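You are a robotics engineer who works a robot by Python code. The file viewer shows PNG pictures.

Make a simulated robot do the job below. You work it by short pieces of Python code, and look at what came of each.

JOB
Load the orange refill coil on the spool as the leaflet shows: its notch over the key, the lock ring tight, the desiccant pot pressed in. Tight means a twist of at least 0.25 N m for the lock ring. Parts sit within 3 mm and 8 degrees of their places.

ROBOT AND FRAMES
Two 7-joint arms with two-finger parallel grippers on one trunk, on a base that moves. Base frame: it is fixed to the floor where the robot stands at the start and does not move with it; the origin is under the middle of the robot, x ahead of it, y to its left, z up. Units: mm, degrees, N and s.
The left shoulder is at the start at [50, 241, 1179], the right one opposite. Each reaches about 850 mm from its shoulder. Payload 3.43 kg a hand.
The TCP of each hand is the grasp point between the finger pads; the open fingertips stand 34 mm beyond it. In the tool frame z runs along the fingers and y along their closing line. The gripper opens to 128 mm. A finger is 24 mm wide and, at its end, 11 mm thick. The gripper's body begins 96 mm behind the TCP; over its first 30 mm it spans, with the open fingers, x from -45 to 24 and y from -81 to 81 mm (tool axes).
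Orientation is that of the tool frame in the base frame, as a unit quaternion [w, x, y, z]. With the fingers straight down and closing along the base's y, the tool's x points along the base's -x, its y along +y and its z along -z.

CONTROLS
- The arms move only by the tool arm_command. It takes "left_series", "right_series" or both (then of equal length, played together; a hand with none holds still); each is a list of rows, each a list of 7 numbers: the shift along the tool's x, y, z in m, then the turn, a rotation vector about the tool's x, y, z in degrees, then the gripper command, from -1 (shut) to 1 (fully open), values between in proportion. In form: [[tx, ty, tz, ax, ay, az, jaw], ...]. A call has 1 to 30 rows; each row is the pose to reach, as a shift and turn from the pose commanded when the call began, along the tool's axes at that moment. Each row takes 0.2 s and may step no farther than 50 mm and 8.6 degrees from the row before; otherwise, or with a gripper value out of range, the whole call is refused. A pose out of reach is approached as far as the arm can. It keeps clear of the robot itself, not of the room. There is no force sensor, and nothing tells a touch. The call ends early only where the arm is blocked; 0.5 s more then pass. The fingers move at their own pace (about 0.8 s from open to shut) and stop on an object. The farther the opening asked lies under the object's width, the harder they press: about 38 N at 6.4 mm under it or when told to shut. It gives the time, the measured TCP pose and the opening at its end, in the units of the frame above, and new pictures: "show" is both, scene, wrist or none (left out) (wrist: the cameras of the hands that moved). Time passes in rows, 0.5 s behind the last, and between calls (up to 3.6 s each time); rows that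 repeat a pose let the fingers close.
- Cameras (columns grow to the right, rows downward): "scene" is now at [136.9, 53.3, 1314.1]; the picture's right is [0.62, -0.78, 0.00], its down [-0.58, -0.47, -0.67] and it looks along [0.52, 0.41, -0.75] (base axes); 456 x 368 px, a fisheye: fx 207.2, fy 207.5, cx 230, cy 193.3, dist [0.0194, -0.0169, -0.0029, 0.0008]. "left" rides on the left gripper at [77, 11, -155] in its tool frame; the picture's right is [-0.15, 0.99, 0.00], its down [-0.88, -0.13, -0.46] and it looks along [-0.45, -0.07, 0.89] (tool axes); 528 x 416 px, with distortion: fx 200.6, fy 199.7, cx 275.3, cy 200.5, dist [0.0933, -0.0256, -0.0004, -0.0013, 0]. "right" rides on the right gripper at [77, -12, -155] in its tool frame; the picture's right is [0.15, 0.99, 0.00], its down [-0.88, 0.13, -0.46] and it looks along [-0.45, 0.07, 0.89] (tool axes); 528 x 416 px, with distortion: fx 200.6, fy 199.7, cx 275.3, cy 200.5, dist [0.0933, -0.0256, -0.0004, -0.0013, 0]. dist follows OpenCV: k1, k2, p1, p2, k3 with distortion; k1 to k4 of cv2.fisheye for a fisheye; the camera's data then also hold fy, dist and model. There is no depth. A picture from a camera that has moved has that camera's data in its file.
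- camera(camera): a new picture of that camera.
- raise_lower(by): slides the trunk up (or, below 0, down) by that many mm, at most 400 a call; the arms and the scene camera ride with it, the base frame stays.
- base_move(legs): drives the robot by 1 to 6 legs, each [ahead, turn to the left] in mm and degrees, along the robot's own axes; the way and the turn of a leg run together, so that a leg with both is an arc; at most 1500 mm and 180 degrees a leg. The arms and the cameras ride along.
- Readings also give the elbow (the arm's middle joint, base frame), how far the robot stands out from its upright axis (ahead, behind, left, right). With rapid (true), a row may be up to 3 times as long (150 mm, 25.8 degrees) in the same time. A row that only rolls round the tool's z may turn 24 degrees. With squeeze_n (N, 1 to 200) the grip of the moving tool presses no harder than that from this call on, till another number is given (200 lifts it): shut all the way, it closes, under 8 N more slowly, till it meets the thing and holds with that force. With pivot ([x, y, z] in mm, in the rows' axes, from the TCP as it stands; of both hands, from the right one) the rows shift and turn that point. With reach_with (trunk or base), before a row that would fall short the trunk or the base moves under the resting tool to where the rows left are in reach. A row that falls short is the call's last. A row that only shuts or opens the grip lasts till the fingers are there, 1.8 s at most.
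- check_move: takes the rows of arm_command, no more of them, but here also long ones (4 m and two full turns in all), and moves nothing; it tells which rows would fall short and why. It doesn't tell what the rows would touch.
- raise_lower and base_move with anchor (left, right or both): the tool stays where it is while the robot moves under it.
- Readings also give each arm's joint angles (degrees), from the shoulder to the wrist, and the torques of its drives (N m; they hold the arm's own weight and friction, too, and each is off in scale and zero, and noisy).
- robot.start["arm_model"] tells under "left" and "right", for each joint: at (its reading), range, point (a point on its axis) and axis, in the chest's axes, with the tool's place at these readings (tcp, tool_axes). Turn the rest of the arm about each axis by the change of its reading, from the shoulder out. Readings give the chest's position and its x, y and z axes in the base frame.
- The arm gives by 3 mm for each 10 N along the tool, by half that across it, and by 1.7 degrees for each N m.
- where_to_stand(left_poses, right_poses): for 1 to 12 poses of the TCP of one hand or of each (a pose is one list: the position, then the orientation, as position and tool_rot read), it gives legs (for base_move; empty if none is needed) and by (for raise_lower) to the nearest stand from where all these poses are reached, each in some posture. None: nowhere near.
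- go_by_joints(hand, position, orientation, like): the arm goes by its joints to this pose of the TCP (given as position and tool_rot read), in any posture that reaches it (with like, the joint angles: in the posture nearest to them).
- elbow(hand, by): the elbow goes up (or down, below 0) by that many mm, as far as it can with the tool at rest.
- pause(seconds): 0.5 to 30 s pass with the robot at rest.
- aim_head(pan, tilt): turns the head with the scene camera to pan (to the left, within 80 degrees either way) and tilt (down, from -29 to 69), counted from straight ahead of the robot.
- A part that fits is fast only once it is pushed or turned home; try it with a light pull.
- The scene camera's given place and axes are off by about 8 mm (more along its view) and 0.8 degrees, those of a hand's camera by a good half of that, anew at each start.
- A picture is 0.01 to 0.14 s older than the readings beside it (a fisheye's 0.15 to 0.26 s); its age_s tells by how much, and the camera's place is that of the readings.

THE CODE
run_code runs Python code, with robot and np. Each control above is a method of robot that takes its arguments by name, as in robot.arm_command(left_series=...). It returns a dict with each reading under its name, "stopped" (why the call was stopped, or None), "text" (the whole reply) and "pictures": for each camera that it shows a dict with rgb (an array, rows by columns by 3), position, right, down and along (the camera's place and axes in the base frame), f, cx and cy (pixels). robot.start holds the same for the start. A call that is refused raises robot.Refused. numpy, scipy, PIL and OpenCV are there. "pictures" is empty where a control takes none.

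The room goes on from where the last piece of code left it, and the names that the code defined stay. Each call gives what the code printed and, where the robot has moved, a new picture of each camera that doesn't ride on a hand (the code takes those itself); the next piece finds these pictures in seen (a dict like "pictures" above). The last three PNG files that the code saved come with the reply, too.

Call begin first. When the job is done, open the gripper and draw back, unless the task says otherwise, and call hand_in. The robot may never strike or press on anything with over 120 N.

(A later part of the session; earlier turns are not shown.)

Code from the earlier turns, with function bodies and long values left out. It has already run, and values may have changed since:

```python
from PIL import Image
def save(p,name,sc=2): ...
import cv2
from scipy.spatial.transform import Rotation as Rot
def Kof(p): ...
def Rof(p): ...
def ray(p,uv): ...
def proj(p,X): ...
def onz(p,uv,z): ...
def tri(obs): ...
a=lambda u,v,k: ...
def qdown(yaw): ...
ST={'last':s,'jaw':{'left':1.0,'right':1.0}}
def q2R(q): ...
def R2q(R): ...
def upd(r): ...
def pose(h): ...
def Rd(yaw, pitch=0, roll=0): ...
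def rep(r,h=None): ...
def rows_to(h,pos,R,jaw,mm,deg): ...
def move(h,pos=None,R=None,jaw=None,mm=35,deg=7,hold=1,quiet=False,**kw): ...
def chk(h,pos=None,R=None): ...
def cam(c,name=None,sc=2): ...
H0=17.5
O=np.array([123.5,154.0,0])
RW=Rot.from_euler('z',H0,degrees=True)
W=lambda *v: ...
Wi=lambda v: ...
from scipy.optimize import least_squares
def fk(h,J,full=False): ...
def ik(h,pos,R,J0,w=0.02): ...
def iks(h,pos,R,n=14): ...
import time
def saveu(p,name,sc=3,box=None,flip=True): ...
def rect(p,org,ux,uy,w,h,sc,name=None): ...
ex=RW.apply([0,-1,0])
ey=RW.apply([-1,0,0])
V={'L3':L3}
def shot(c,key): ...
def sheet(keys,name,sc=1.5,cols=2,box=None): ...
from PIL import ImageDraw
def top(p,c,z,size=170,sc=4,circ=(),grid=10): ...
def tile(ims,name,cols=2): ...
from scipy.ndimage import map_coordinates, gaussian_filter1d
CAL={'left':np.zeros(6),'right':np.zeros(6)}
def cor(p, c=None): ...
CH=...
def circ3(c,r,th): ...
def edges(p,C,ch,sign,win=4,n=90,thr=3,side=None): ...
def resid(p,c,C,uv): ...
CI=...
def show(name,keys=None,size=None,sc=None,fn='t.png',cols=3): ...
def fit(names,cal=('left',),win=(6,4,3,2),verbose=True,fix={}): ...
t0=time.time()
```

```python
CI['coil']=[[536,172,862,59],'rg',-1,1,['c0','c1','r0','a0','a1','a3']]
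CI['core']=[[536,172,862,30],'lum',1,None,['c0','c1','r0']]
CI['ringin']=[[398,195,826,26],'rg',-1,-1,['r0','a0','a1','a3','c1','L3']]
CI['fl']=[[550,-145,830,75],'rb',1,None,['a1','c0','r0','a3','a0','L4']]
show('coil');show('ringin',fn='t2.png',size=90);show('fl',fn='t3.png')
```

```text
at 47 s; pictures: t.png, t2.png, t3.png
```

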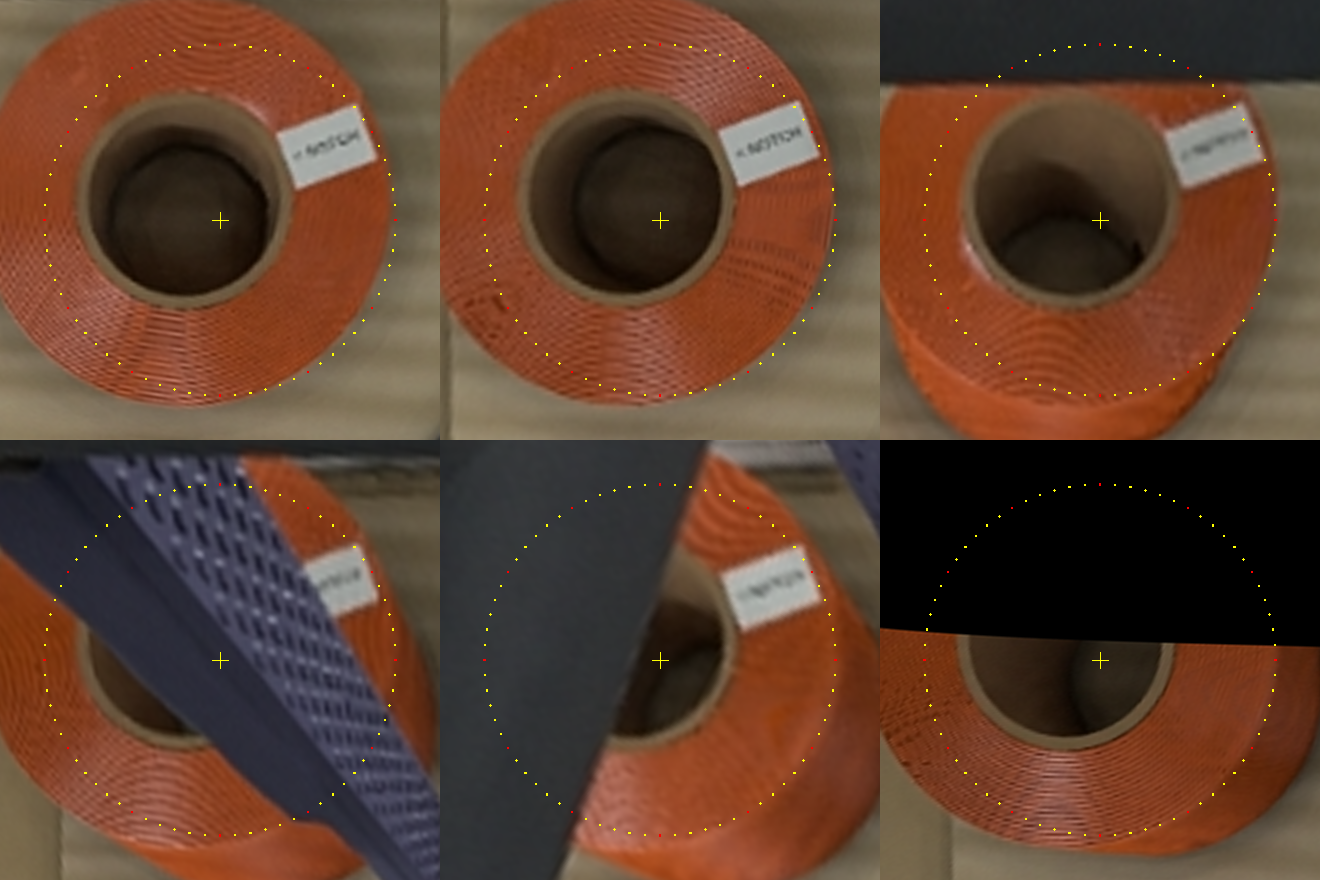

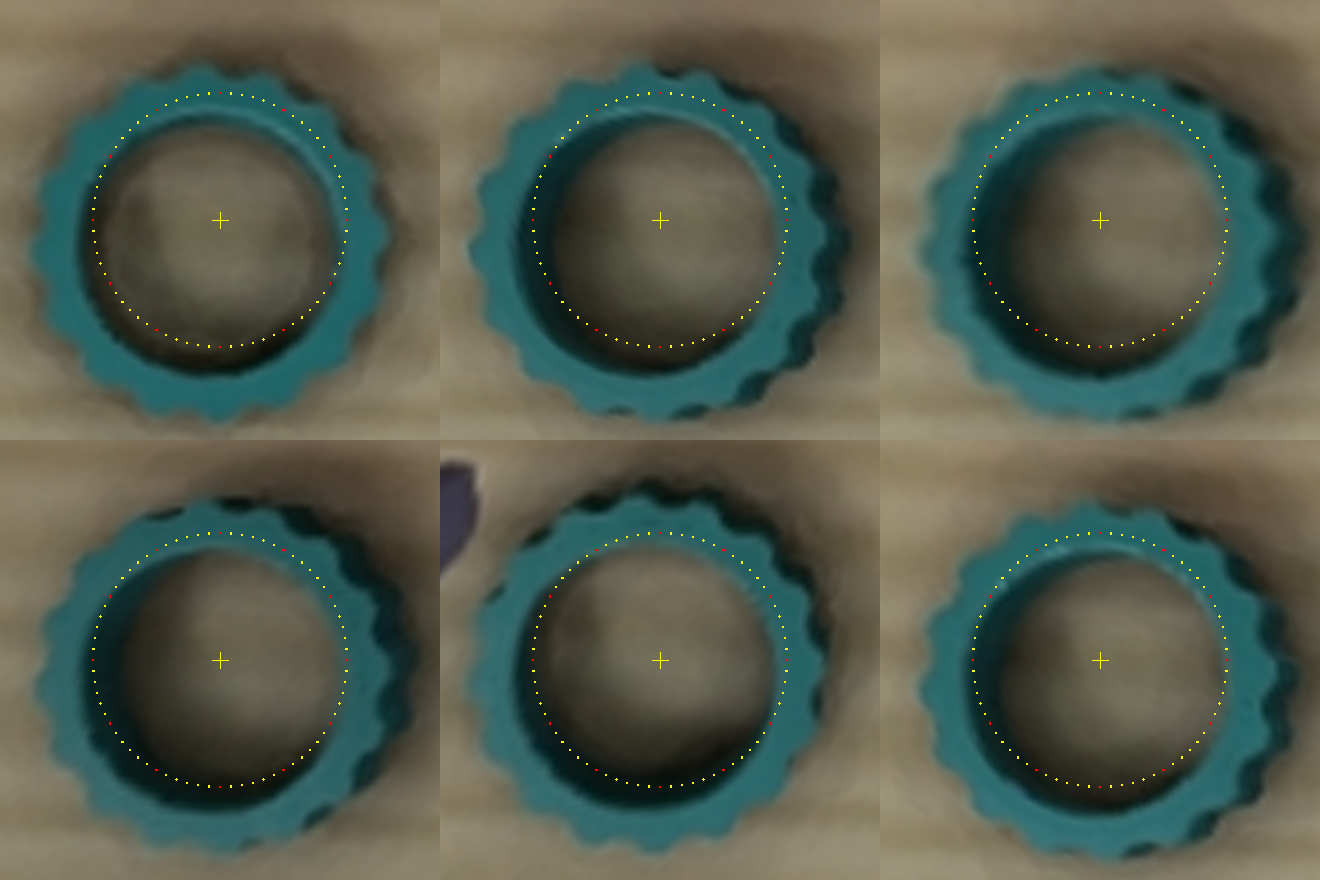

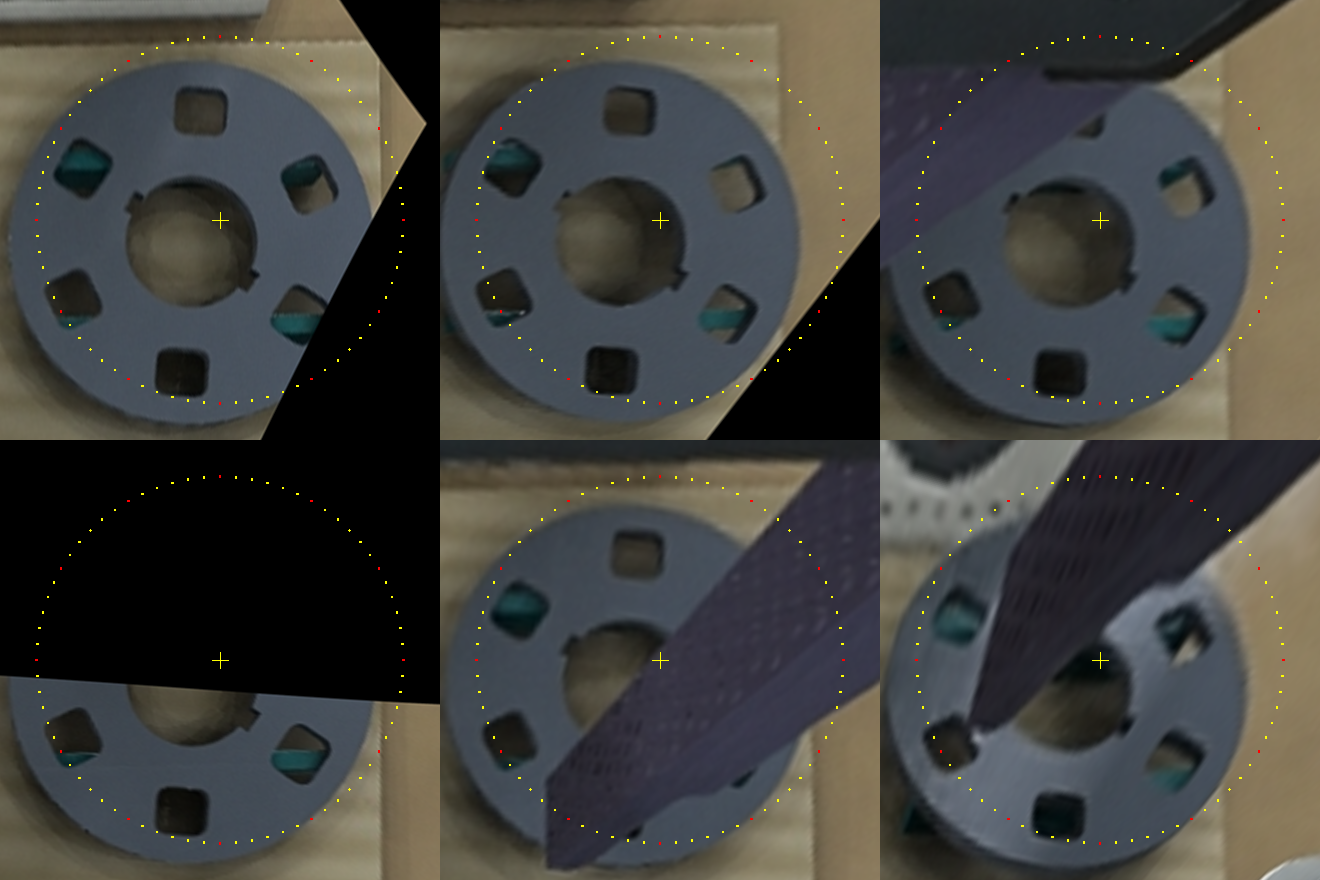

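```python
CI['coil']=[[542,183.5,862,70],'rg',-1,1,['c0','c1','r0','a3']]
CI['core']=[[542,183.5,862,32.5],'lum',1,None,['c0','c1','r0','a3']]
CI['ringin']=[[391,197,826,26.5],'g',1,None,['r0','a0','a1','a3','c1','L3']]
CI['fl']=[[541,-132,828,75],'rb',1,None,['a1','c0','r0','a3','a0']]
CI['flin']=[[541,-132,828,27],'rb',-1,None,['a1','c0','r0','a3']]
fit(['base','hubin','coil','core','ringin','fl','flin'])
move('left',W(450,330,1020),Rd(H0+30,0))
P=W(420,-300,1050);R=Rd(H0,0)
print(ST['last']['right_joint angles'])
chk('right',W(440,10,975),Rd(H0,0))
```

```text
base [415.05  19.11 813.06  74.76] a0:90/0.54 a1:90/0.20 a2:90/0.25 a3:90/0.16 L3:71/1.08 L4:63/0.23 r0:63/0.37 c0:40/1.15 c1:32/0.57
hubin [415.02  19.01 886.39  21.83] a0:90/0.64 a1:90/0.27 a2:90/0.19 a3:90/0.18 L3:89/0.79 L4:90/0.26 r0:88/0.23 c0:25/1.19
coil [543.18 184.03 859.16  70.16] c0:90/0.31 c1:90/0.23 r0:25/1.54 a3:22/0.54
core [543.14 183.61 860.91  32.56] c0:87/0.50 c1:89/0.31 r0:90/0.76 a3:43/0.36
ringin [392.98 198.02 822.9   27.16] r0:90/0.41 a0:90/0.45 a1:77/0.55 a3:83/0.23 c1:87/0.57 L3:90/0.34
fl [ 543.02 -133.88  824.54   75.52] a1:71/0.44 c0:76/0.50 r0:28/0.79 a3:43/0.28 a0:70/0.32
flin [ 542.77 -133.85  825.26   26.75] a1:81/0.32 c0:71/0.69 r0:54/0.90 a3:36/0.18
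{'left': array([-1.44,  0.64,  2.25, -0.29,  0.35, -0.29]), 'right': array([0., 0., 0., 0., 0., 0.])}
left t 49.8 pos [451.4, 604.8, 1018.4] ypr [47.13  0.07 -0.41] w 128.1 J [87.4, 61.8, -72.3, 101.7, 92.1, -104.9, 69.6] stop None
[108.1, 72.9, -76.1, 118.0, -69.2, 114.4, -129.6]
every row is in reach
at 50 s; pictures: scene
```

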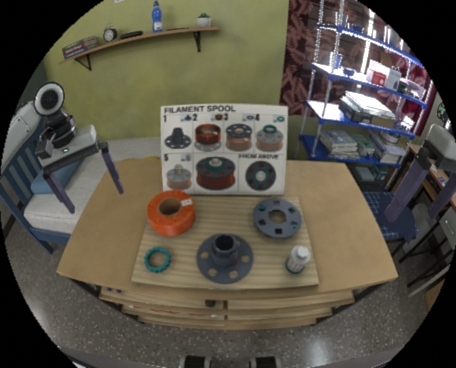

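```python
move('right',W(430,-175,1010),Rd(H0,0),quiet=True)
move('right',W(425,-160,975),Rd(H0,0),hold=2); shot('right','p0')
move('right',W(570,-134,940),Rd(H0,0),hold=2); shot('right','f0')
move('right',W(480,-80,990),Rd(H0,0),quiet=True)
move('right',W(440,19,975),Rd(H0,0),hold=2); shot('right','b0')
move('right',W(420,19,990),Rd(H0+55,0),quiet=True)
move('right',W(415,40,925),Rd(H0+55,30),hold=2); shot('right','b1')
move('right',W(420,19,990),Rd(H0+20,0),quiet=True)
move('right',W(410,-20,975),Rd(H0-90,0),hold=2); shot('right','b2')
move('right',W(380,19,975),Rd(H0-175,0),hold=2); shot('right','b3')
sheet(['p0','f0','b0','b1','b2','b3'],'sheet.png',1.5,box=(0,0,528,290))
```

```text
right t 52.6 pos [576.5, 129.2, 974.3] ypr [17.83  0.02  0.11] w 128.0 J [92.5, 40.9, -86.8, 109.4, -86.6, 93.9, -111.8] stop None
right t 54.2 pos [705.9, 196.7, 941.1] ypr [17.49 -0.11  0.02] w 128.0 J [89.2, 21.1, -88.4, 66.9, -91.0, 90.9, -134.2] stop None
right t 57.0 pos [535.1, 304.8, 974.2] ypr [17.36  0.11 -0.02] w 128.0 J [93.5, 8.6, -87.7, 86.9, -86.8, 92.9, -101.5] stop None
right t 60.5 pos [505.3, 315.1, 924.9] ypr [72.21 29.97  0.38] w 128.0 J [80.6, 25.4, -89.1, 117.0, -117.6, 67.1, -139.9] stop None
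right t 66.2 pos [522.1, 259.3, 974.6] ypr [-72.43   0.07  -0.09] w 128.0 J [92.3, 16.6, -85.7, 98.8, -86.9, 94.5, -7.7] stop None
right t 69.3 pos [478.8, 287.6, 975.7] ypr [-157.74   -0.      0.  ] w 128.0 J [93.8, 10.3, -86.9, 99.9, -85.6, 93.1, 84.9] stop None
at 69 s; pictures: scene, sheet.png
```

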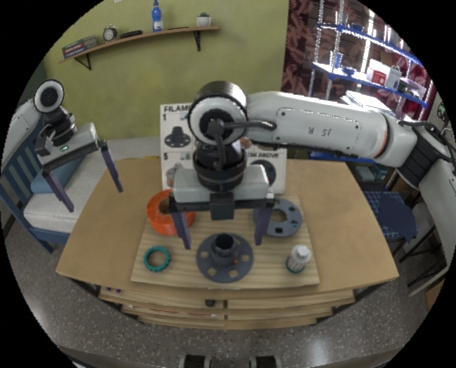

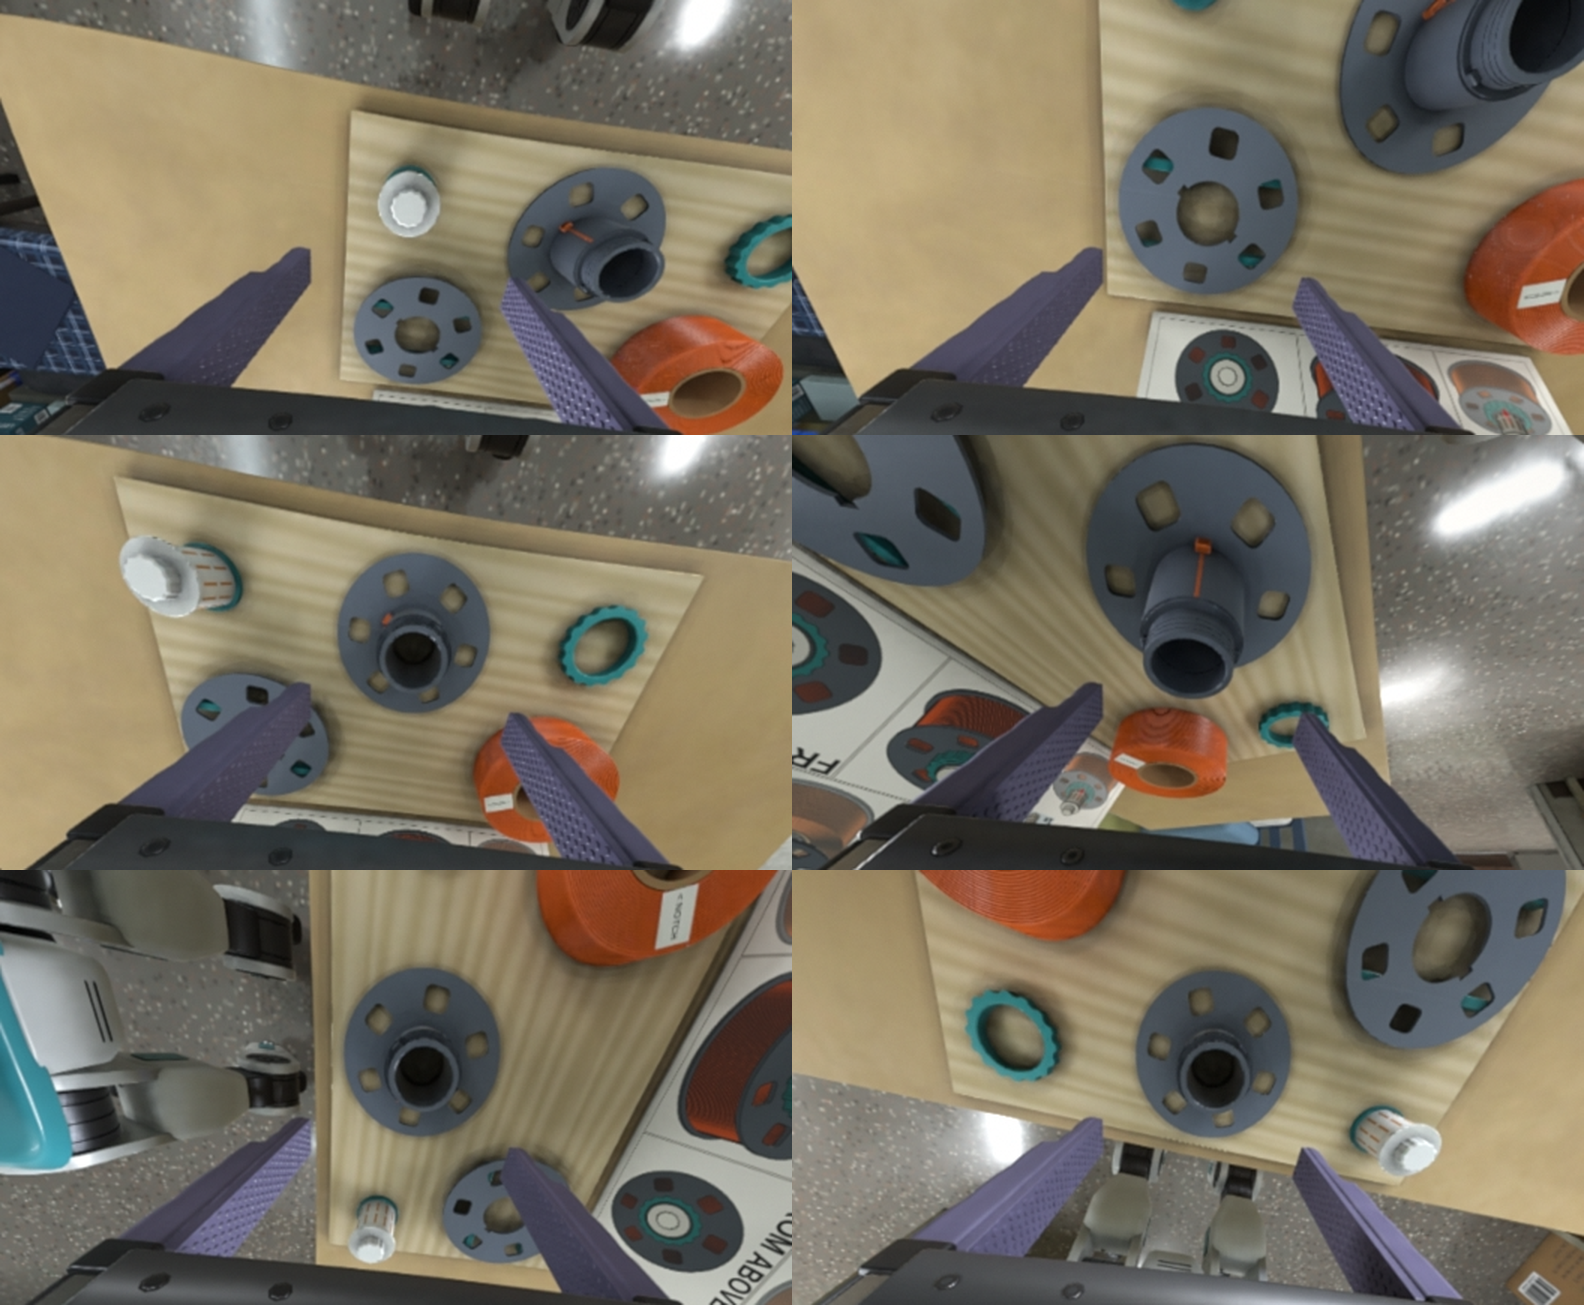

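```python
from scipy.sparse import lil_matrix
def cor(p,c=None,dv=None):
    if 'hand' not in p: return p
    c=CAL[p['hand']] if c is None else c
    dv=p.get('dv',np.zeros(6)) if dv is None else dv
    Rt=p['Rt']; dR=Rot.from_rotvec(Rt.apply(c[3:]+dv[3:]),degrees=True)
    q=dict(p); q['position']=p['position']+Rt.apply(c[:3]+dv[:3])
    M=dR.apply(np.array([p['right'],p['down'],p['along']])); q['right'],q['down'],q['along']=M
    q.pop('hand'); return q
def resid2(q,C,uv):
    d=ray(q,uv).reshape(-1,3); o=q['position']; t=(C[2]-o[2])/d[:,2]; P=Wi(o+d*t[:,None])
    e=P[:,:2]-C[:2]; r=np.linalg.norm(e,axis=1); nrm=np.c_[e/r[:,None],0*r]; dw=RW.inv().apply(d)
    tang=np.c_[-nrm[:,1],nrm[:,0],0*r]; m=np.cross(tang,dw); m/=np.linalg.norm(m,axis=1)[:,None]
    return (r-C[3])*np.abs((m*nrm).sum(1))
def fit(names,cal=(),win=(5,3,2),fix={},pv=True,wt=.6):
    keys=sorted({k for n in names for k in CI[n][4]}) if pv else []
    for w in win:
        obs=[]
        for nme in names:
            C,ch,sg,side,ks=CI[nme]
            for k in ks:
                uv=edges(V[k],np.array(C,float),ch,sg,w,side=side,thr=2,n=60)
                if len(uv)>3: obs.append((nme,k,uv))
        nc=4*len(names); nh=nc+6*len(cal)
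        x0=np.concatenate([CI[n][0] for n in names]+[CAL[h] for h in cal]+[V[k].get('dv',np.zeros(6)) for k in keys]).astype(float)
        def f(x,per=False):
            cc=dict(CAL)
            for i,h in enumerate(cal): cc[h]=x[nc+6*i:][:6]
            Q={k:cor(V[k],cc.get(V[k].get('hand')),x[nh+6*keys.index(k):][:6] if pv else None) for k in {o_[1] for o_ in obs}}
            out=[resid2(Q[k],x[4*names.index(n):][:4],uv) for n,k,uv in obs]
            if per: return out
            out=[wt*np.sign(e)*np.sqrt(2*(np.sqrt(1+(e/.3)**2)-1)) for e in out]
            pri=[cc[h]/np.array([4,4,4,.5,.5,.5]) for h in cal]+[x[nh+6*i:][:6]/np.array([.6,.6,.5,.15,.15,.15]) for i in range(len(keys))]
            for (n,j),v in fix.items(): pri.append([20*(x[4*names.index(n)+j]-v)])
            return np.concatenate(out+pri)
        m=len(f(x0)); Sp=lil_matrix((m,len(x0)),dtype=int); i0=0
        for n,k,uv in obs:
            sl=slice(i0,i0+len(uv)); i0+=len(uv); j=4*names.index(n); Sp[sl,j:j+4]=1
            if V[k].get('hand') in cal: j=nc+6*cal.index(V[k]['hand']); Sp[sl,j:j+6]=1
            if pv: j=nh+6*keys.index(k); Sp[sl,j:j+6]=1
        for j in range(nc,len(x0)): Sp[i0,j]=1; i0+=1
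        for (n,j),v in fix.items(): Sp[i0,4*names.index(n)+j]=1; i0+=1
        from scipy.optimize._numdiff import approx_derivative, group_columns
        grp=group_columns(Sp.tocsr())
        jac=lambda x: approx_derivative(f,x,method='2-point',abs_step=1e-3,sparsity=(Sp.tocsr(),grp)).toarray()
        o=least_squares(f,x0,jac=jac,max_nfev=12)
        for i,n in enumerate(names): CI[n][0]=o.x[4*i:4*i+4]
        for i,h in enumerate(cal): CAL[h]=o.x[nc+6*i:][:6]
        for i,k in enumerate(keys): V[k]['dv']=o.x[nh+6*i:][:6]
    per=f(o.x,True); sd=np.sqrt(np.diag(np.linalg.pinv(o.jac.T@o.jac)))
    for i,n in enumerate(names): print(n,np.array(CI[n][0]),'sd',sd[4*i:4*i+4],' '.join('%s:%d/%.2f'%(k,len(uv),np.median(np.abs(e))) for (nn,k,uv),e in zip(obs,per) if nn==n))
    if cal: print(CAL,sd[nc:nh])
CI['base'][4]+=['p0','f0','b0','b1','b2','b3']; CI['hubin'][4]+=['p0','b0','b1','b2','b3']
CI['fl'][4]+=['p0','f0','b2','b3']; CI['flin'][4]+=['p0','f0','b3']; CI['ringin'][4]+=['b0','b3']; CI['core'][4]+=['p0']
t0=time.time()
fit(['base','hubin','coil','core','ringin','fl','flin'],cal=('left','right'),win=(6,4,2)); print(time.time()-t0)
for k in V: print(k,V[k].get('dv'))
```

```text
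base [415.04  17.6  813.8   75.12] sd [0.11 0.08 0.58 0.13] a0:60/0.19 a1:60/0.18 a2:60/0.19 a3:60/0.19 L3:60/0.29 L4:42/0.21 r0:42/0.24 c0:34/0.19 c1:22/0.18 p0:43/0.19 f0:32/0.19 b0:60/0.18 b1:45/0.12 b2:60/0.19 b3:60/0.18
hubin [415.09  17.83 886.88  21.91] sd [0.1  0.07 0.46 0.04] a0:60/0.16 a1:60/0.19 a2:60/0.16 a3:60/0.17 L3:60/0.21 L4:60/0.18 r0:60/0.16 c0:40/0.15 p0:60/0.25 b0:60/0.16 b1:60/0.19 b2:60/0.18 b3:60/0.16
coil [543.01 181.55 862.2   69.77] sd [0.33 0.3  0.67 0.2 ] c0:60/0.18 c1:60/0.16 r0:19/0.17 a3:15/0.15
core [543.08 181.62 862.78  32.4 ] sd [0.32 0.29 0.52 0.08] c0:60/0.16 c1:59/0.14 r0:59/0.15 a3:29/0.02 p0:60/0.23
ringin [393.34 197.21 823.76  27.15] sd [0.11 0.31 0.59 0.06] r0:60/0.18 a0:60/0.17 a1:53/0.19 a3:56/0.19 c1:58/0.18 L3:60/0.22 b0:59/0.21 b3:56/0.18
fl [ 541.87 -135.76  827.99   75.41] sd [0.34 0.31 0.58 0.15] a1:46/0.21 c0:54/0.35 r0:37/0.20 a3:29/0.39 a0:48/0.36 p0:60/0.22 f0:60/0.16 b2:45/0.36 b3:39/0.25
flin [ 541.73 -135.65  828.19   26.45] sd [0.33 0.31 0.58 0.06] a1:52/0.25 c0:53/0.29 r0:53/0.35 a3:24/0.15 p0:52/0.40 f0:56/0.20 b3:56/0.34
{'left': array([-1.51,  0.17,  0.28, -0.29,  0.41, -0.08]), 'right': array([ 2.25,  2.43,  3.95,  0.19, -0.37, -0.02])} [0.29 0.27 0.3  0.06 0.07 0.07 0.34 0.32 0.33 0.07 0.08 0.08]
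16.704490900039673
L3 [ 0. -0.  0. -0. -0.  0.]
L4 [-0.29 -0.32  0.2   0.12  0.05 -0.03]
a0 [-0.1  -0.8  -0.57  0.15  0.01  0.01]
a1 [ 0.69 -0.08 -0.12 -0.05  0.04  0.08]
a2 [-0.59  0.15 -0.27 -0.15 -0.14 -0.01]
a3 [-0.11  1.26 -0.04 -0.17 -0.03 -0.01]
r0 [-0.29  0.06  0.54 -0.06 -0.02 -0.02]
c0 [-0.13 -1.32 -0.57  0.16 -0.04 -0.04]
c1 [ 0.78  1.04  0.85 -0.02  0.17  0.03]
p0 [-0.33 -0.39 -0.45  0.06 -0.1   0.04]
f0 [-0.15 -0.09  0.09  0.18  0.03 -0.01]
b0 [ 0.08 -0.92  0.68  0.11 -0.01  0.02]
b1 [ 1.15  0.07 -1.01 -0.03  0.21  0.02]
b2 [-0.51  0.2  -0.39 -0.1  -0.19 -0.09]
b3 [-0.2   1.18  1.15 -0.19  0.02  0.02]
at 69 s; pictures: none, as the robot has not moved
```

```python
for n in CI: CI[n][4]=[k for k in CI[n][4] if k!='L3']
fit(['base','hubin','coil','core','ringin','fl','flin'],cal=('left','right'),win=(3,2))
for k in V: print(k,V[k].get('dv'))
def unroll(p,c,r,a0,a1,z0,z1,sc=8,step=10):
    # cylinder wall seen from p; angle in the robot frame (0 = ahead, + = left)
    A=np.arange(a0,a1,np.degrees(1/sc/r)); Z=np.arange(z1,z0,-1/sc)
    P=np.stack(np.broadcast_arrays(c[0]+r*np.cos(np.radians(A))[None],c[1]+r*np.sin(np.radians(A))[None],Z[:,None]),-1)
    uv=proj(cor(p),O+RW.apply(P.reshape(-1,3))).reshape(len(Z),len(A),2).astype(np.float32)
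    im=cv2.remap(np.ascontiguousarray(p['rgb']),uv[...,0],uv[...,1],cv2.INTER_CUBIC)
    im=Image.fromarray(np.clip(im*1.5,0,255).astype(np.uint8)); d=ImageDraw.Draw(im)
    for t in range(int(np.ceil(a0/step))*step,int(a1),step):
        x=(t-a0)/np.degrees(1/sc/r); d.line([x,0,x,10],fill=(255,255,0)); d.text((x+2,10),str(t),fill=(255,255,0))
    for z in range(int(np.ceil(z0/10))*10,int(z1),10):
        y=(z1-z)*sc; d.line([0,y,10,y],fill=(255,255,0)); d.text((12,y-5),str(z),fill=(255,255,0))
    return im
HC=CI['hubin'][0][:2].copy()
tile([unroll(V['b1'],HC,31,180,290,805,895),unroll(V['L4'],HC,31,125,235,805,895),unroll(V['p0'],HC,31,200,310,805,895)],'t.png',3)
```

```text
base [414.81  19.76 814.15  75.09] sd [0.27 0.27 0.91 0.15] a0:60/0.19 a1:60/0.19 a2:60/0.19 a3:60/0.20 L4:42/0.19 r0:42/0.20 c0:34/0.18 c1:22/0.17 p0:43/0.20 f0:32/0.21 b0:60/0.18 b1:45/0.15 b2:60/0.20 b3:60/0.18
hubin [414.97  19.61 887.26  21.89] sd [0.24 0.23 0.86 0.05] a0:60/0.18 a1:60/0.19 a2:60/0.19 a3:60/0.20 L4:60/0.18 r0:60/0.17 c0:41/0.16 p0:60/0.18 b0:60/0.19 b1:60/0.16 b2:60/0.20 b3:60/0.19
coil [543.05 183.21 863.29  69.69] sd [0.43 0.43 0.99 0.21] c0:60/0.17 c1:60/0.17 r0:19/0.18 a3:15/0.16
core [543.15 183.26 863.6   32.4 ] sd [0.42 0.42 0.89 0.08] c0:60/0.18 c1:59/0.17 r0:59/0.16 a3:30/0.01 p0:59/0.18
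ringin [393.48 199.29 824.78  27.15] sd [0.4  0.42 0.92 0.06] r0:60/0.17 a0:60/0.19 a1:53/0.20 a3:56/0.19 c1:58/0.20 b0:59/0.20 b3:57/0.19
fl [ 541.24 -133.77  827.92   75.26] sd [0.46 0.46 0.91 0.16] a1:46/0.19 c0:54/0.32 r0:37/0.15 a3:29/0.38 a0:48/0.35 p0:60/0.20 f0:60/0.18 b2:44/0.28 b3:39/0.22
flin [ 541.1  -133.71  828.2    26.4 ] sd [0.45 0.46 0.91 0.07] a1:52/0.24 c0:54/0.35 r0:53/0.42 a3:24/0.02 p0:51/0.40 f0:56/0.22 b3:57/0.31
{'left': array([-1.8 ,  0.7 , -0.19, -0.36,  0.42,  0.03]), 'right': array([ 2.18,  2.99,  4.01,  0.1 , -0.31,  0.08])} [0.31 0.28 0.96 0.06 0.07 0.11 0.36 0.35 0.97 0.07 0.08 0.11]
L3 [ 0. -0.  0. -0. -0.  0.]
L4 [-0.28  0.38  0.22 -0.01  0.09 -0.07]
a0 [ 0.04 -0.34 -0.48  0.01  0.06  0.  ]
a1 [-0.02 -0.29  0.14 -0.09 -0.14  0.07]
a2 [ 0.31 -0.14 -0.22 -0.01  0.11  0.01]
a3 [ 0.12  0.02  0.27  0.14 -0.04 -0.01]
r0 [-0.29  0.79  0.14 -0.15 -0.   -0.02]
c0 [-0.16 -0.94 -0.85  0.06 -0.   -0.04]
c1 [ 0.25  0.54  0.77  0.04 -0.03  0.05]
p0 [-0.27  0.22 -0.16 -0.07 -0.09  0.03]
f0 [-0.1   0.41  0.4   0.05  0.08 -0.01]
b0 [-0.03 -0.55  0.37 -0.04  0.    0.02]
b1 [ 0.15  0.28 -0.5  -0.09  0.04  0.01]
b2 [ 0.43 -0.23 -0.86  0.02 -0.03 -0.08]
b3 [-0.13 -0.06  0.8   0.13 -0.04  0.04]
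at 69 s; pictures: t.png
```

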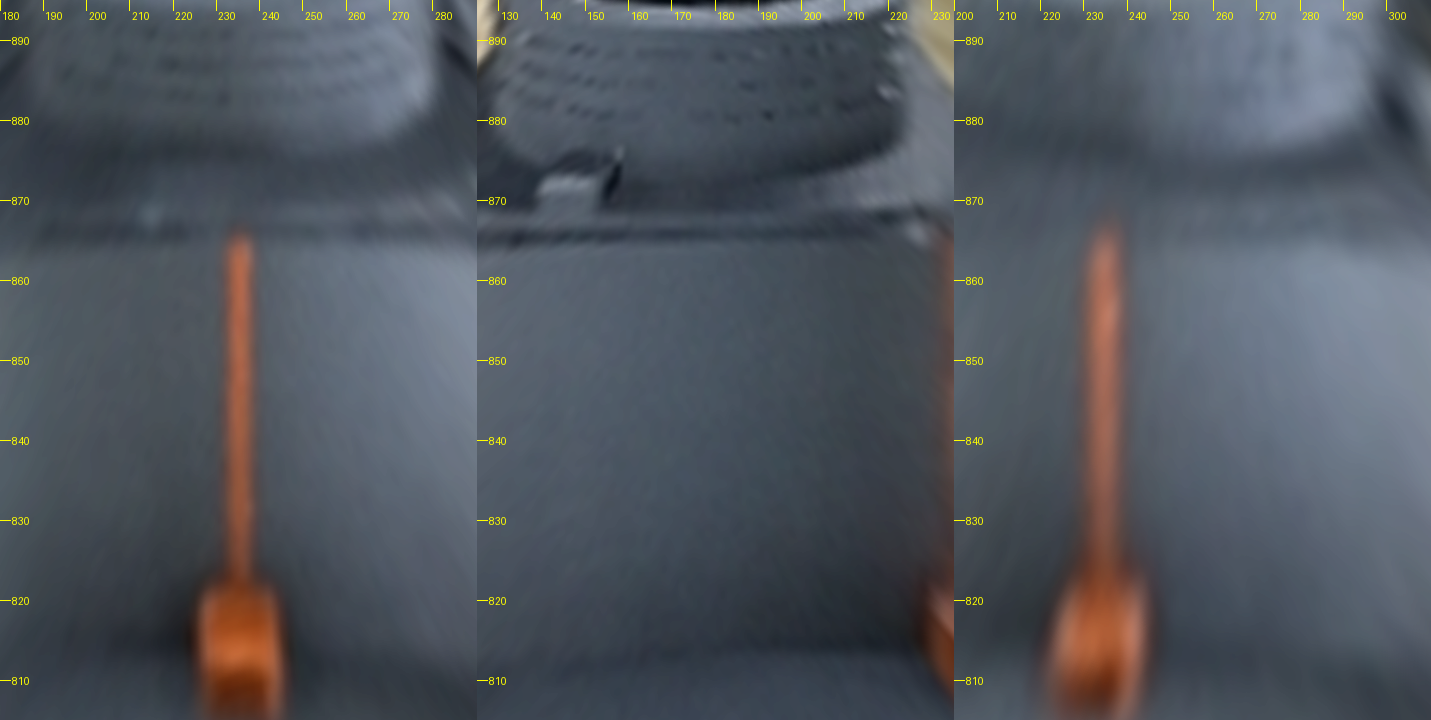

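```python
def overlay(p,pts,box,sc=8,gain=1.3):
    q=cor(p); uv=proj(q,pts).reshape(-1,2)
    im=Image.fromarray(np.clip(p['rgb']*gain,0,255).astype(np.uint8)).crop(box); im=im.resize((im.width*sc,im.height*sc),Image.BICUBIC); d=ImageDraw.Draw(im)
    for u,v in uv:
        x=(u-box[0]+.5)*sc;y=(v-box[1]+.5)*sc; d.ellipse([x-2,y-2,x+2,y+2],fill=(255,255,0))
    return im
def tips(p,w=64):
    pts=[[x,y,z] for x in(-12,12) for y in(-w,w) for z in(34,24,14,0,-20)]
    return p['tcp']+p['Rt'].apply(pts)
ims=[]
for k,bs in(('c1',[(160,165,230,235),(325,150,395,220)]),('p0',[(150,150,220,220),(320,170,390,240)])):
    p=dict(V[k]); p['dv']=np.zeros(6)
    for b in bs: ims.append(overlay(p,tips(p),b,7))
tile(ims,'t.png',2)
def polar(p,c,z,r0,r1,a0,a1,sc=8,step=10,gain=1.2):
    rm=(r0+r1)/2; da=np.degrees(1/sc/rm); A=np.arange(a0,a1,da); Rr=np.arange(r1,r0,-1/sc)
    P=np.stack(np.broadcast_arrays(c[0]+Rr[:,None]*np.cos(np.radians(A))[None],c[1]+Rr[:,None]*np.sin(np.radians(A))[None],z),-1)
    uv=proj(cor(p),O+RW.apply(P.reshape(-1,3))).reshape(len(Rr),len(A),2).astype(np.float32)
    im=cv2.remap(np.ascontiguousarray(p['rgb']),uv[...,0],uv[...,1],cv2.INTER_CUBIC)
    im=Image.fromarray(np.clip(im*gain,0,255).astype(np.uint8)); d=ImageDraw.Draw(im)
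    for t in range(int(np.ceil(a0/step))*step,int(a1),step):
        x=(t-a0)/da; d.line([x,0,x,10],fill=(255,255,0)); d.text((x+2,10),str(t),fill=(255,255,0))
    for r_ in range(int(np.ceil(r0/10))*10,int(r1),10):
        y=(r1-r_)*sc; d.line([0,y,10,y],fill=(255,255,0)); d.text((12,y-5),str(r_),fill=(255,255,0))
    return im
cc=CI['core'][0]; fc=CI['flin'][0]
tile([polar(V[k],cc,cc[2],28,75,260,320) for k in('c0','c1')]+[polar(V['f0'],fc,fc[2],20,67,a_-35,a_+35) for a_ in(55,235)],'t2.png',2)
tile([unroll(V[k],cc,32.4,240,340,800,870,gain) if False else unroll(V[k],cc,32.4,240,340,800,870) for k in('c0','r0')],'t3.png',2)
```

```text
at 69 s; pictures: t.png, t2.png, t3.png
```

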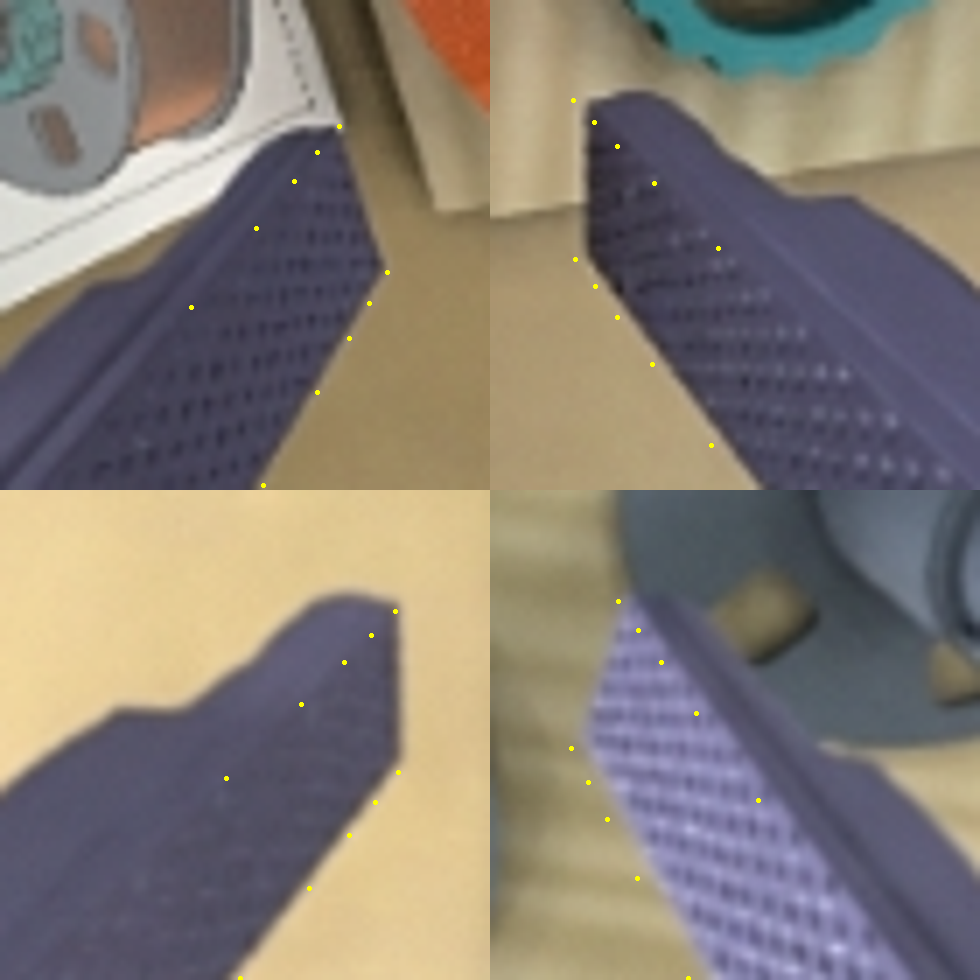

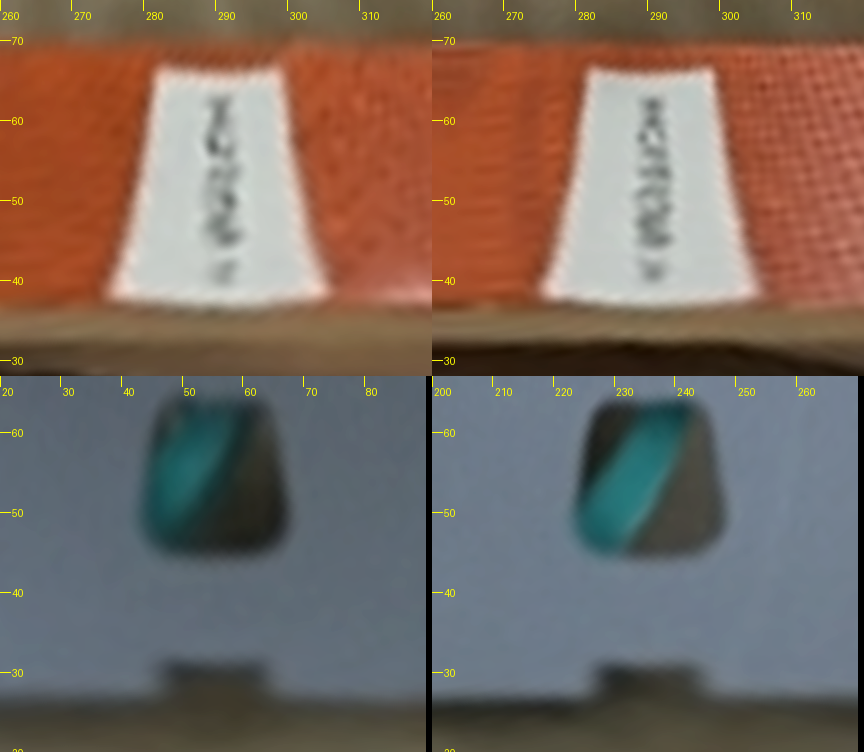

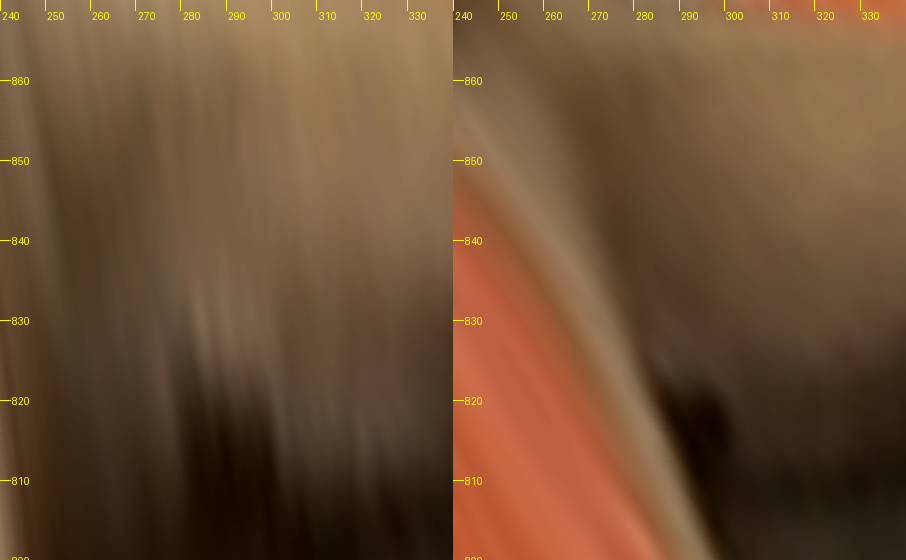

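```python
jw=lambda w: float(np.clip(2*w/128-1,-1,1))
pol=lambda r,t: r*np.array([np.cos(np.radians(t)),np.sin(np.radians(t)),0])
move('right',W(400,-120,1010),Rd(H0-80,0),quiet=True)
move('right',W(400,-230,1010),Rd(H0+20,0),quiet=True)
move('right',W(400,-200,1000),Rd(H0+65,35))
CC=np.array([543.1,183.25,0]); HC=np.array([414.9,19.7,0])
G=CC+pol(50.1,117.5)
move('left',W(G+[0,0,980]),Rd(H0+27.5),jaw=jw(62),quiet=True)
move('left',W(G+[0,0,915]),Rd(H0+27.5),hold=2); print(Wi(pose('left')[0]),G)
p=shot('left','c2'); saveu(p,'left.png',2,box=(100,0,460,290))
p=shot('right','v0'); saveu(p,'right.png',2,box=(0,0,528,290))
```

```text
right t 77.8 pos [567.3, 75.4, 1002.9] ypr [67.43 24.4   2.91] w 128.0 J [75.6, 69.6, -65.0, 128.1, -87.3, 77.5, -172.8] stop None
left t 80.0 pos [549.6, 527.0, 915.4] ypr [45.03 -0.24 -0.27] w 62.2 J [80.2, 41.1, -79.3, 87.3, 82.6, -93.6, 72.8] stop None
[518.54 227.61 915.4 ] [519.97 227.69   0.  ]
at 80 s; pictures: scene, left.png, right.png
```

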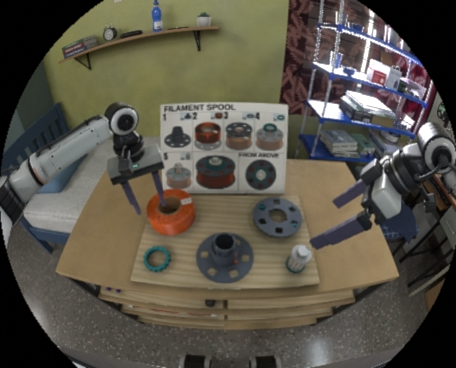

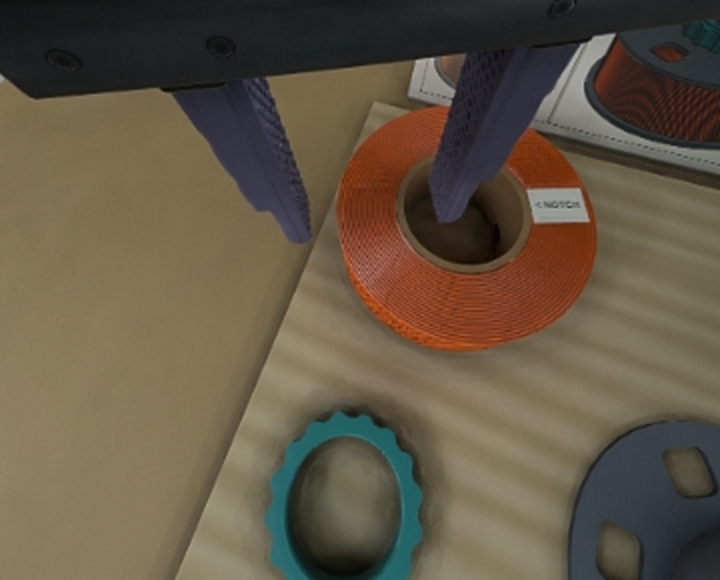

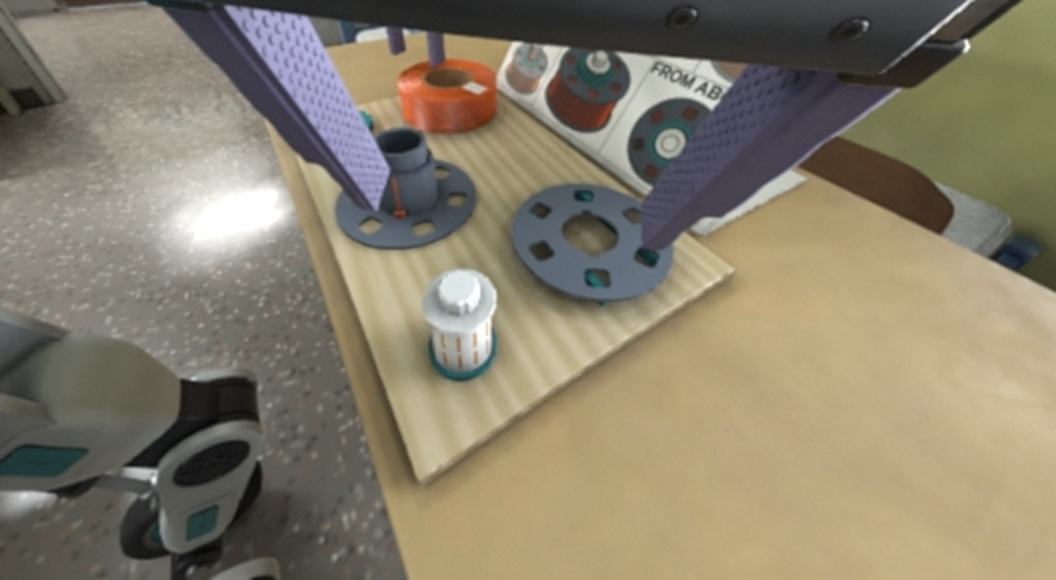

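```python
move('left',W(G+[0,0,880.5]),Rd(H0+27.5),mm=12,hold=2); print(Wi(pose('left')[0]),G)
def grip(h,w=None,n=4,**kw):
    j=-1.0 if w is None else jw(w); ST['jaw'][h]=j
    r=upd(robot.arm_command(**{h+'_series':[[0,0,0,0,0,0,j]]*n},**kw)); rep(r,h); return r
def rel(h,d=(0,0,0),yaw=0,n=None,mm=15,deg=6,hold=1,jaw=None,piv=None,quiet=False,**kw):
    # shift d (robot axes) and yaw about the vertical (through piv, robot frame), from the commanded pose
    if jaw is not None: ST['jaw'][h]=jaw
    p0,R0_=pose(h); d=np.array(d,float)
    n=n or max(1,int(np.ceil(max(np.linalg.norm(d)/mm,abs(yaw)/deg)))); rows=[]
    for k in range(1,n+1):
        Rz=Rot.from_euler('z',yaw*k/n,degrees=True); dd=RW.apply(d*k/n)
        if piv is not None:
            v=p0-W(piv[0],piv[1],0); dd=dd+Rz.apply(v)-v
        rows.append([float(x) for x in np.r_[R0_.inv().apply(dd)/1000,R0_.inv().apply([0,0,yaw*k/n]),ST['jaw'][h]]])
    r=upd(robot.arm_command(**{h+'_series':rows+[rows[-1]]*hold},**kw))
    if not quiet or r['stopped']: rep(r,h); print('   W',Wi(pose(h)[0]),'tq',r[h+'_joint torques'])
    return r
r=grip('left',n=5); print(Wi(pose('left')[0]),r['left_joint torques'])
p=shot('left','c3'); saveu(p,'left.png',2,box=(100,0,460,290))
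```

```text
left t 81.1 pos [552.7, 527.6, 879.2] ypr [45.03  0.51  0.04] w 62.2 J [76.8, 40.4, -80.6, 86.2, 79.5, -90.0, 72.5] stop None
[521.68 227.25 879.2 ] [519.97 227.69   0.  ]
left t 82.7 pos [551.4, 527.6, 880.3] ypr [44.92  0.51  0.04] w 39.0 J [76.8, 40.4, -80.5, 86.3, 79.5, -90.0, 72.4] stop None
[520.44 227.64 880.3 ] [17.48, 0.35, 7.72, 0.98, -0.01, 0.21, 0.07]
at 83 s; pictures: scene, left.png
```

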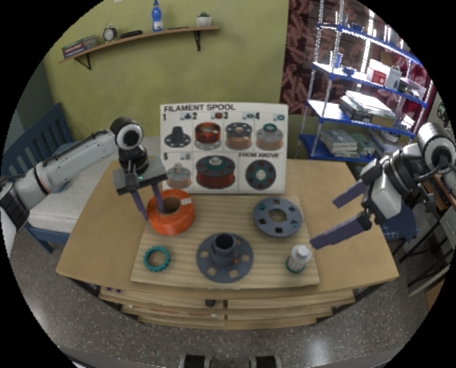

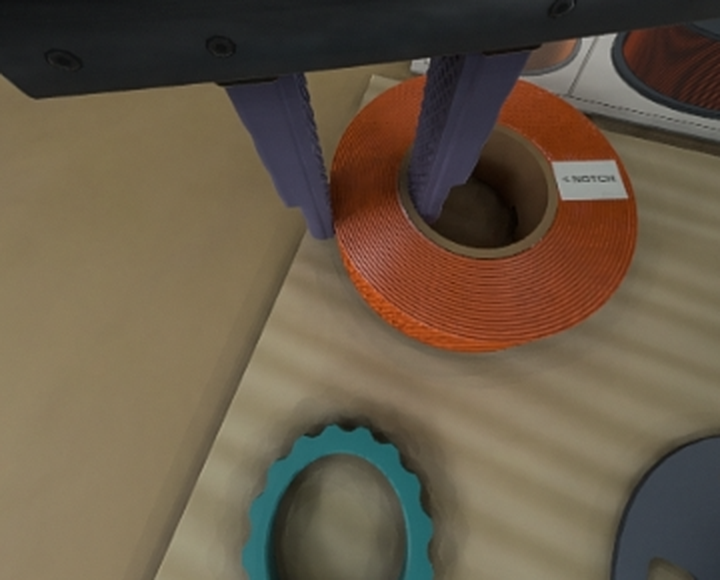

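```python
r=rel('left',(0,0,15),mm=5,hold=2)
p=shot('left','c4'); saveu(p,'left.png',2,box=(100,0,460,290))
p=shot('right','v1'); saveu(p,'right.png',5,box=(220,170,380,290))
def diffim(k1,k2,box,name,sc=4):
    A=V[k1]['rgb'].astype(float);B=V[k2]['rgb'].astype(float)
    im=np.stack([A.mean(-1),B.mean(-1),B.mean(-1)],-1)*1.4
    im=Image.fromarray(np.clip(im,0,255).astype(np.uint8)).crop(box); im.resize((im.width*sc,im.height*sc),Image.BICUBIC).rotate(180).save(name)
diffim('c3','c4',(130,100,310,260),'d.png',5)
```

```text
left t 83.9 pos [552.2, 527.6, 893.7] ypr [45.03  0.43  0.44] w 38.6 J [78.3, 40.3, -80.8, 86.2, 80.5, -91.2, 72.6] stop None
   W [521.2 227.4 893.7] tq [20.43, -0.53, 9.88, 1.31, 0.06, 0.29, 0.06]
at 84 s; pictures: scene, left.png, right.png, d.png
```

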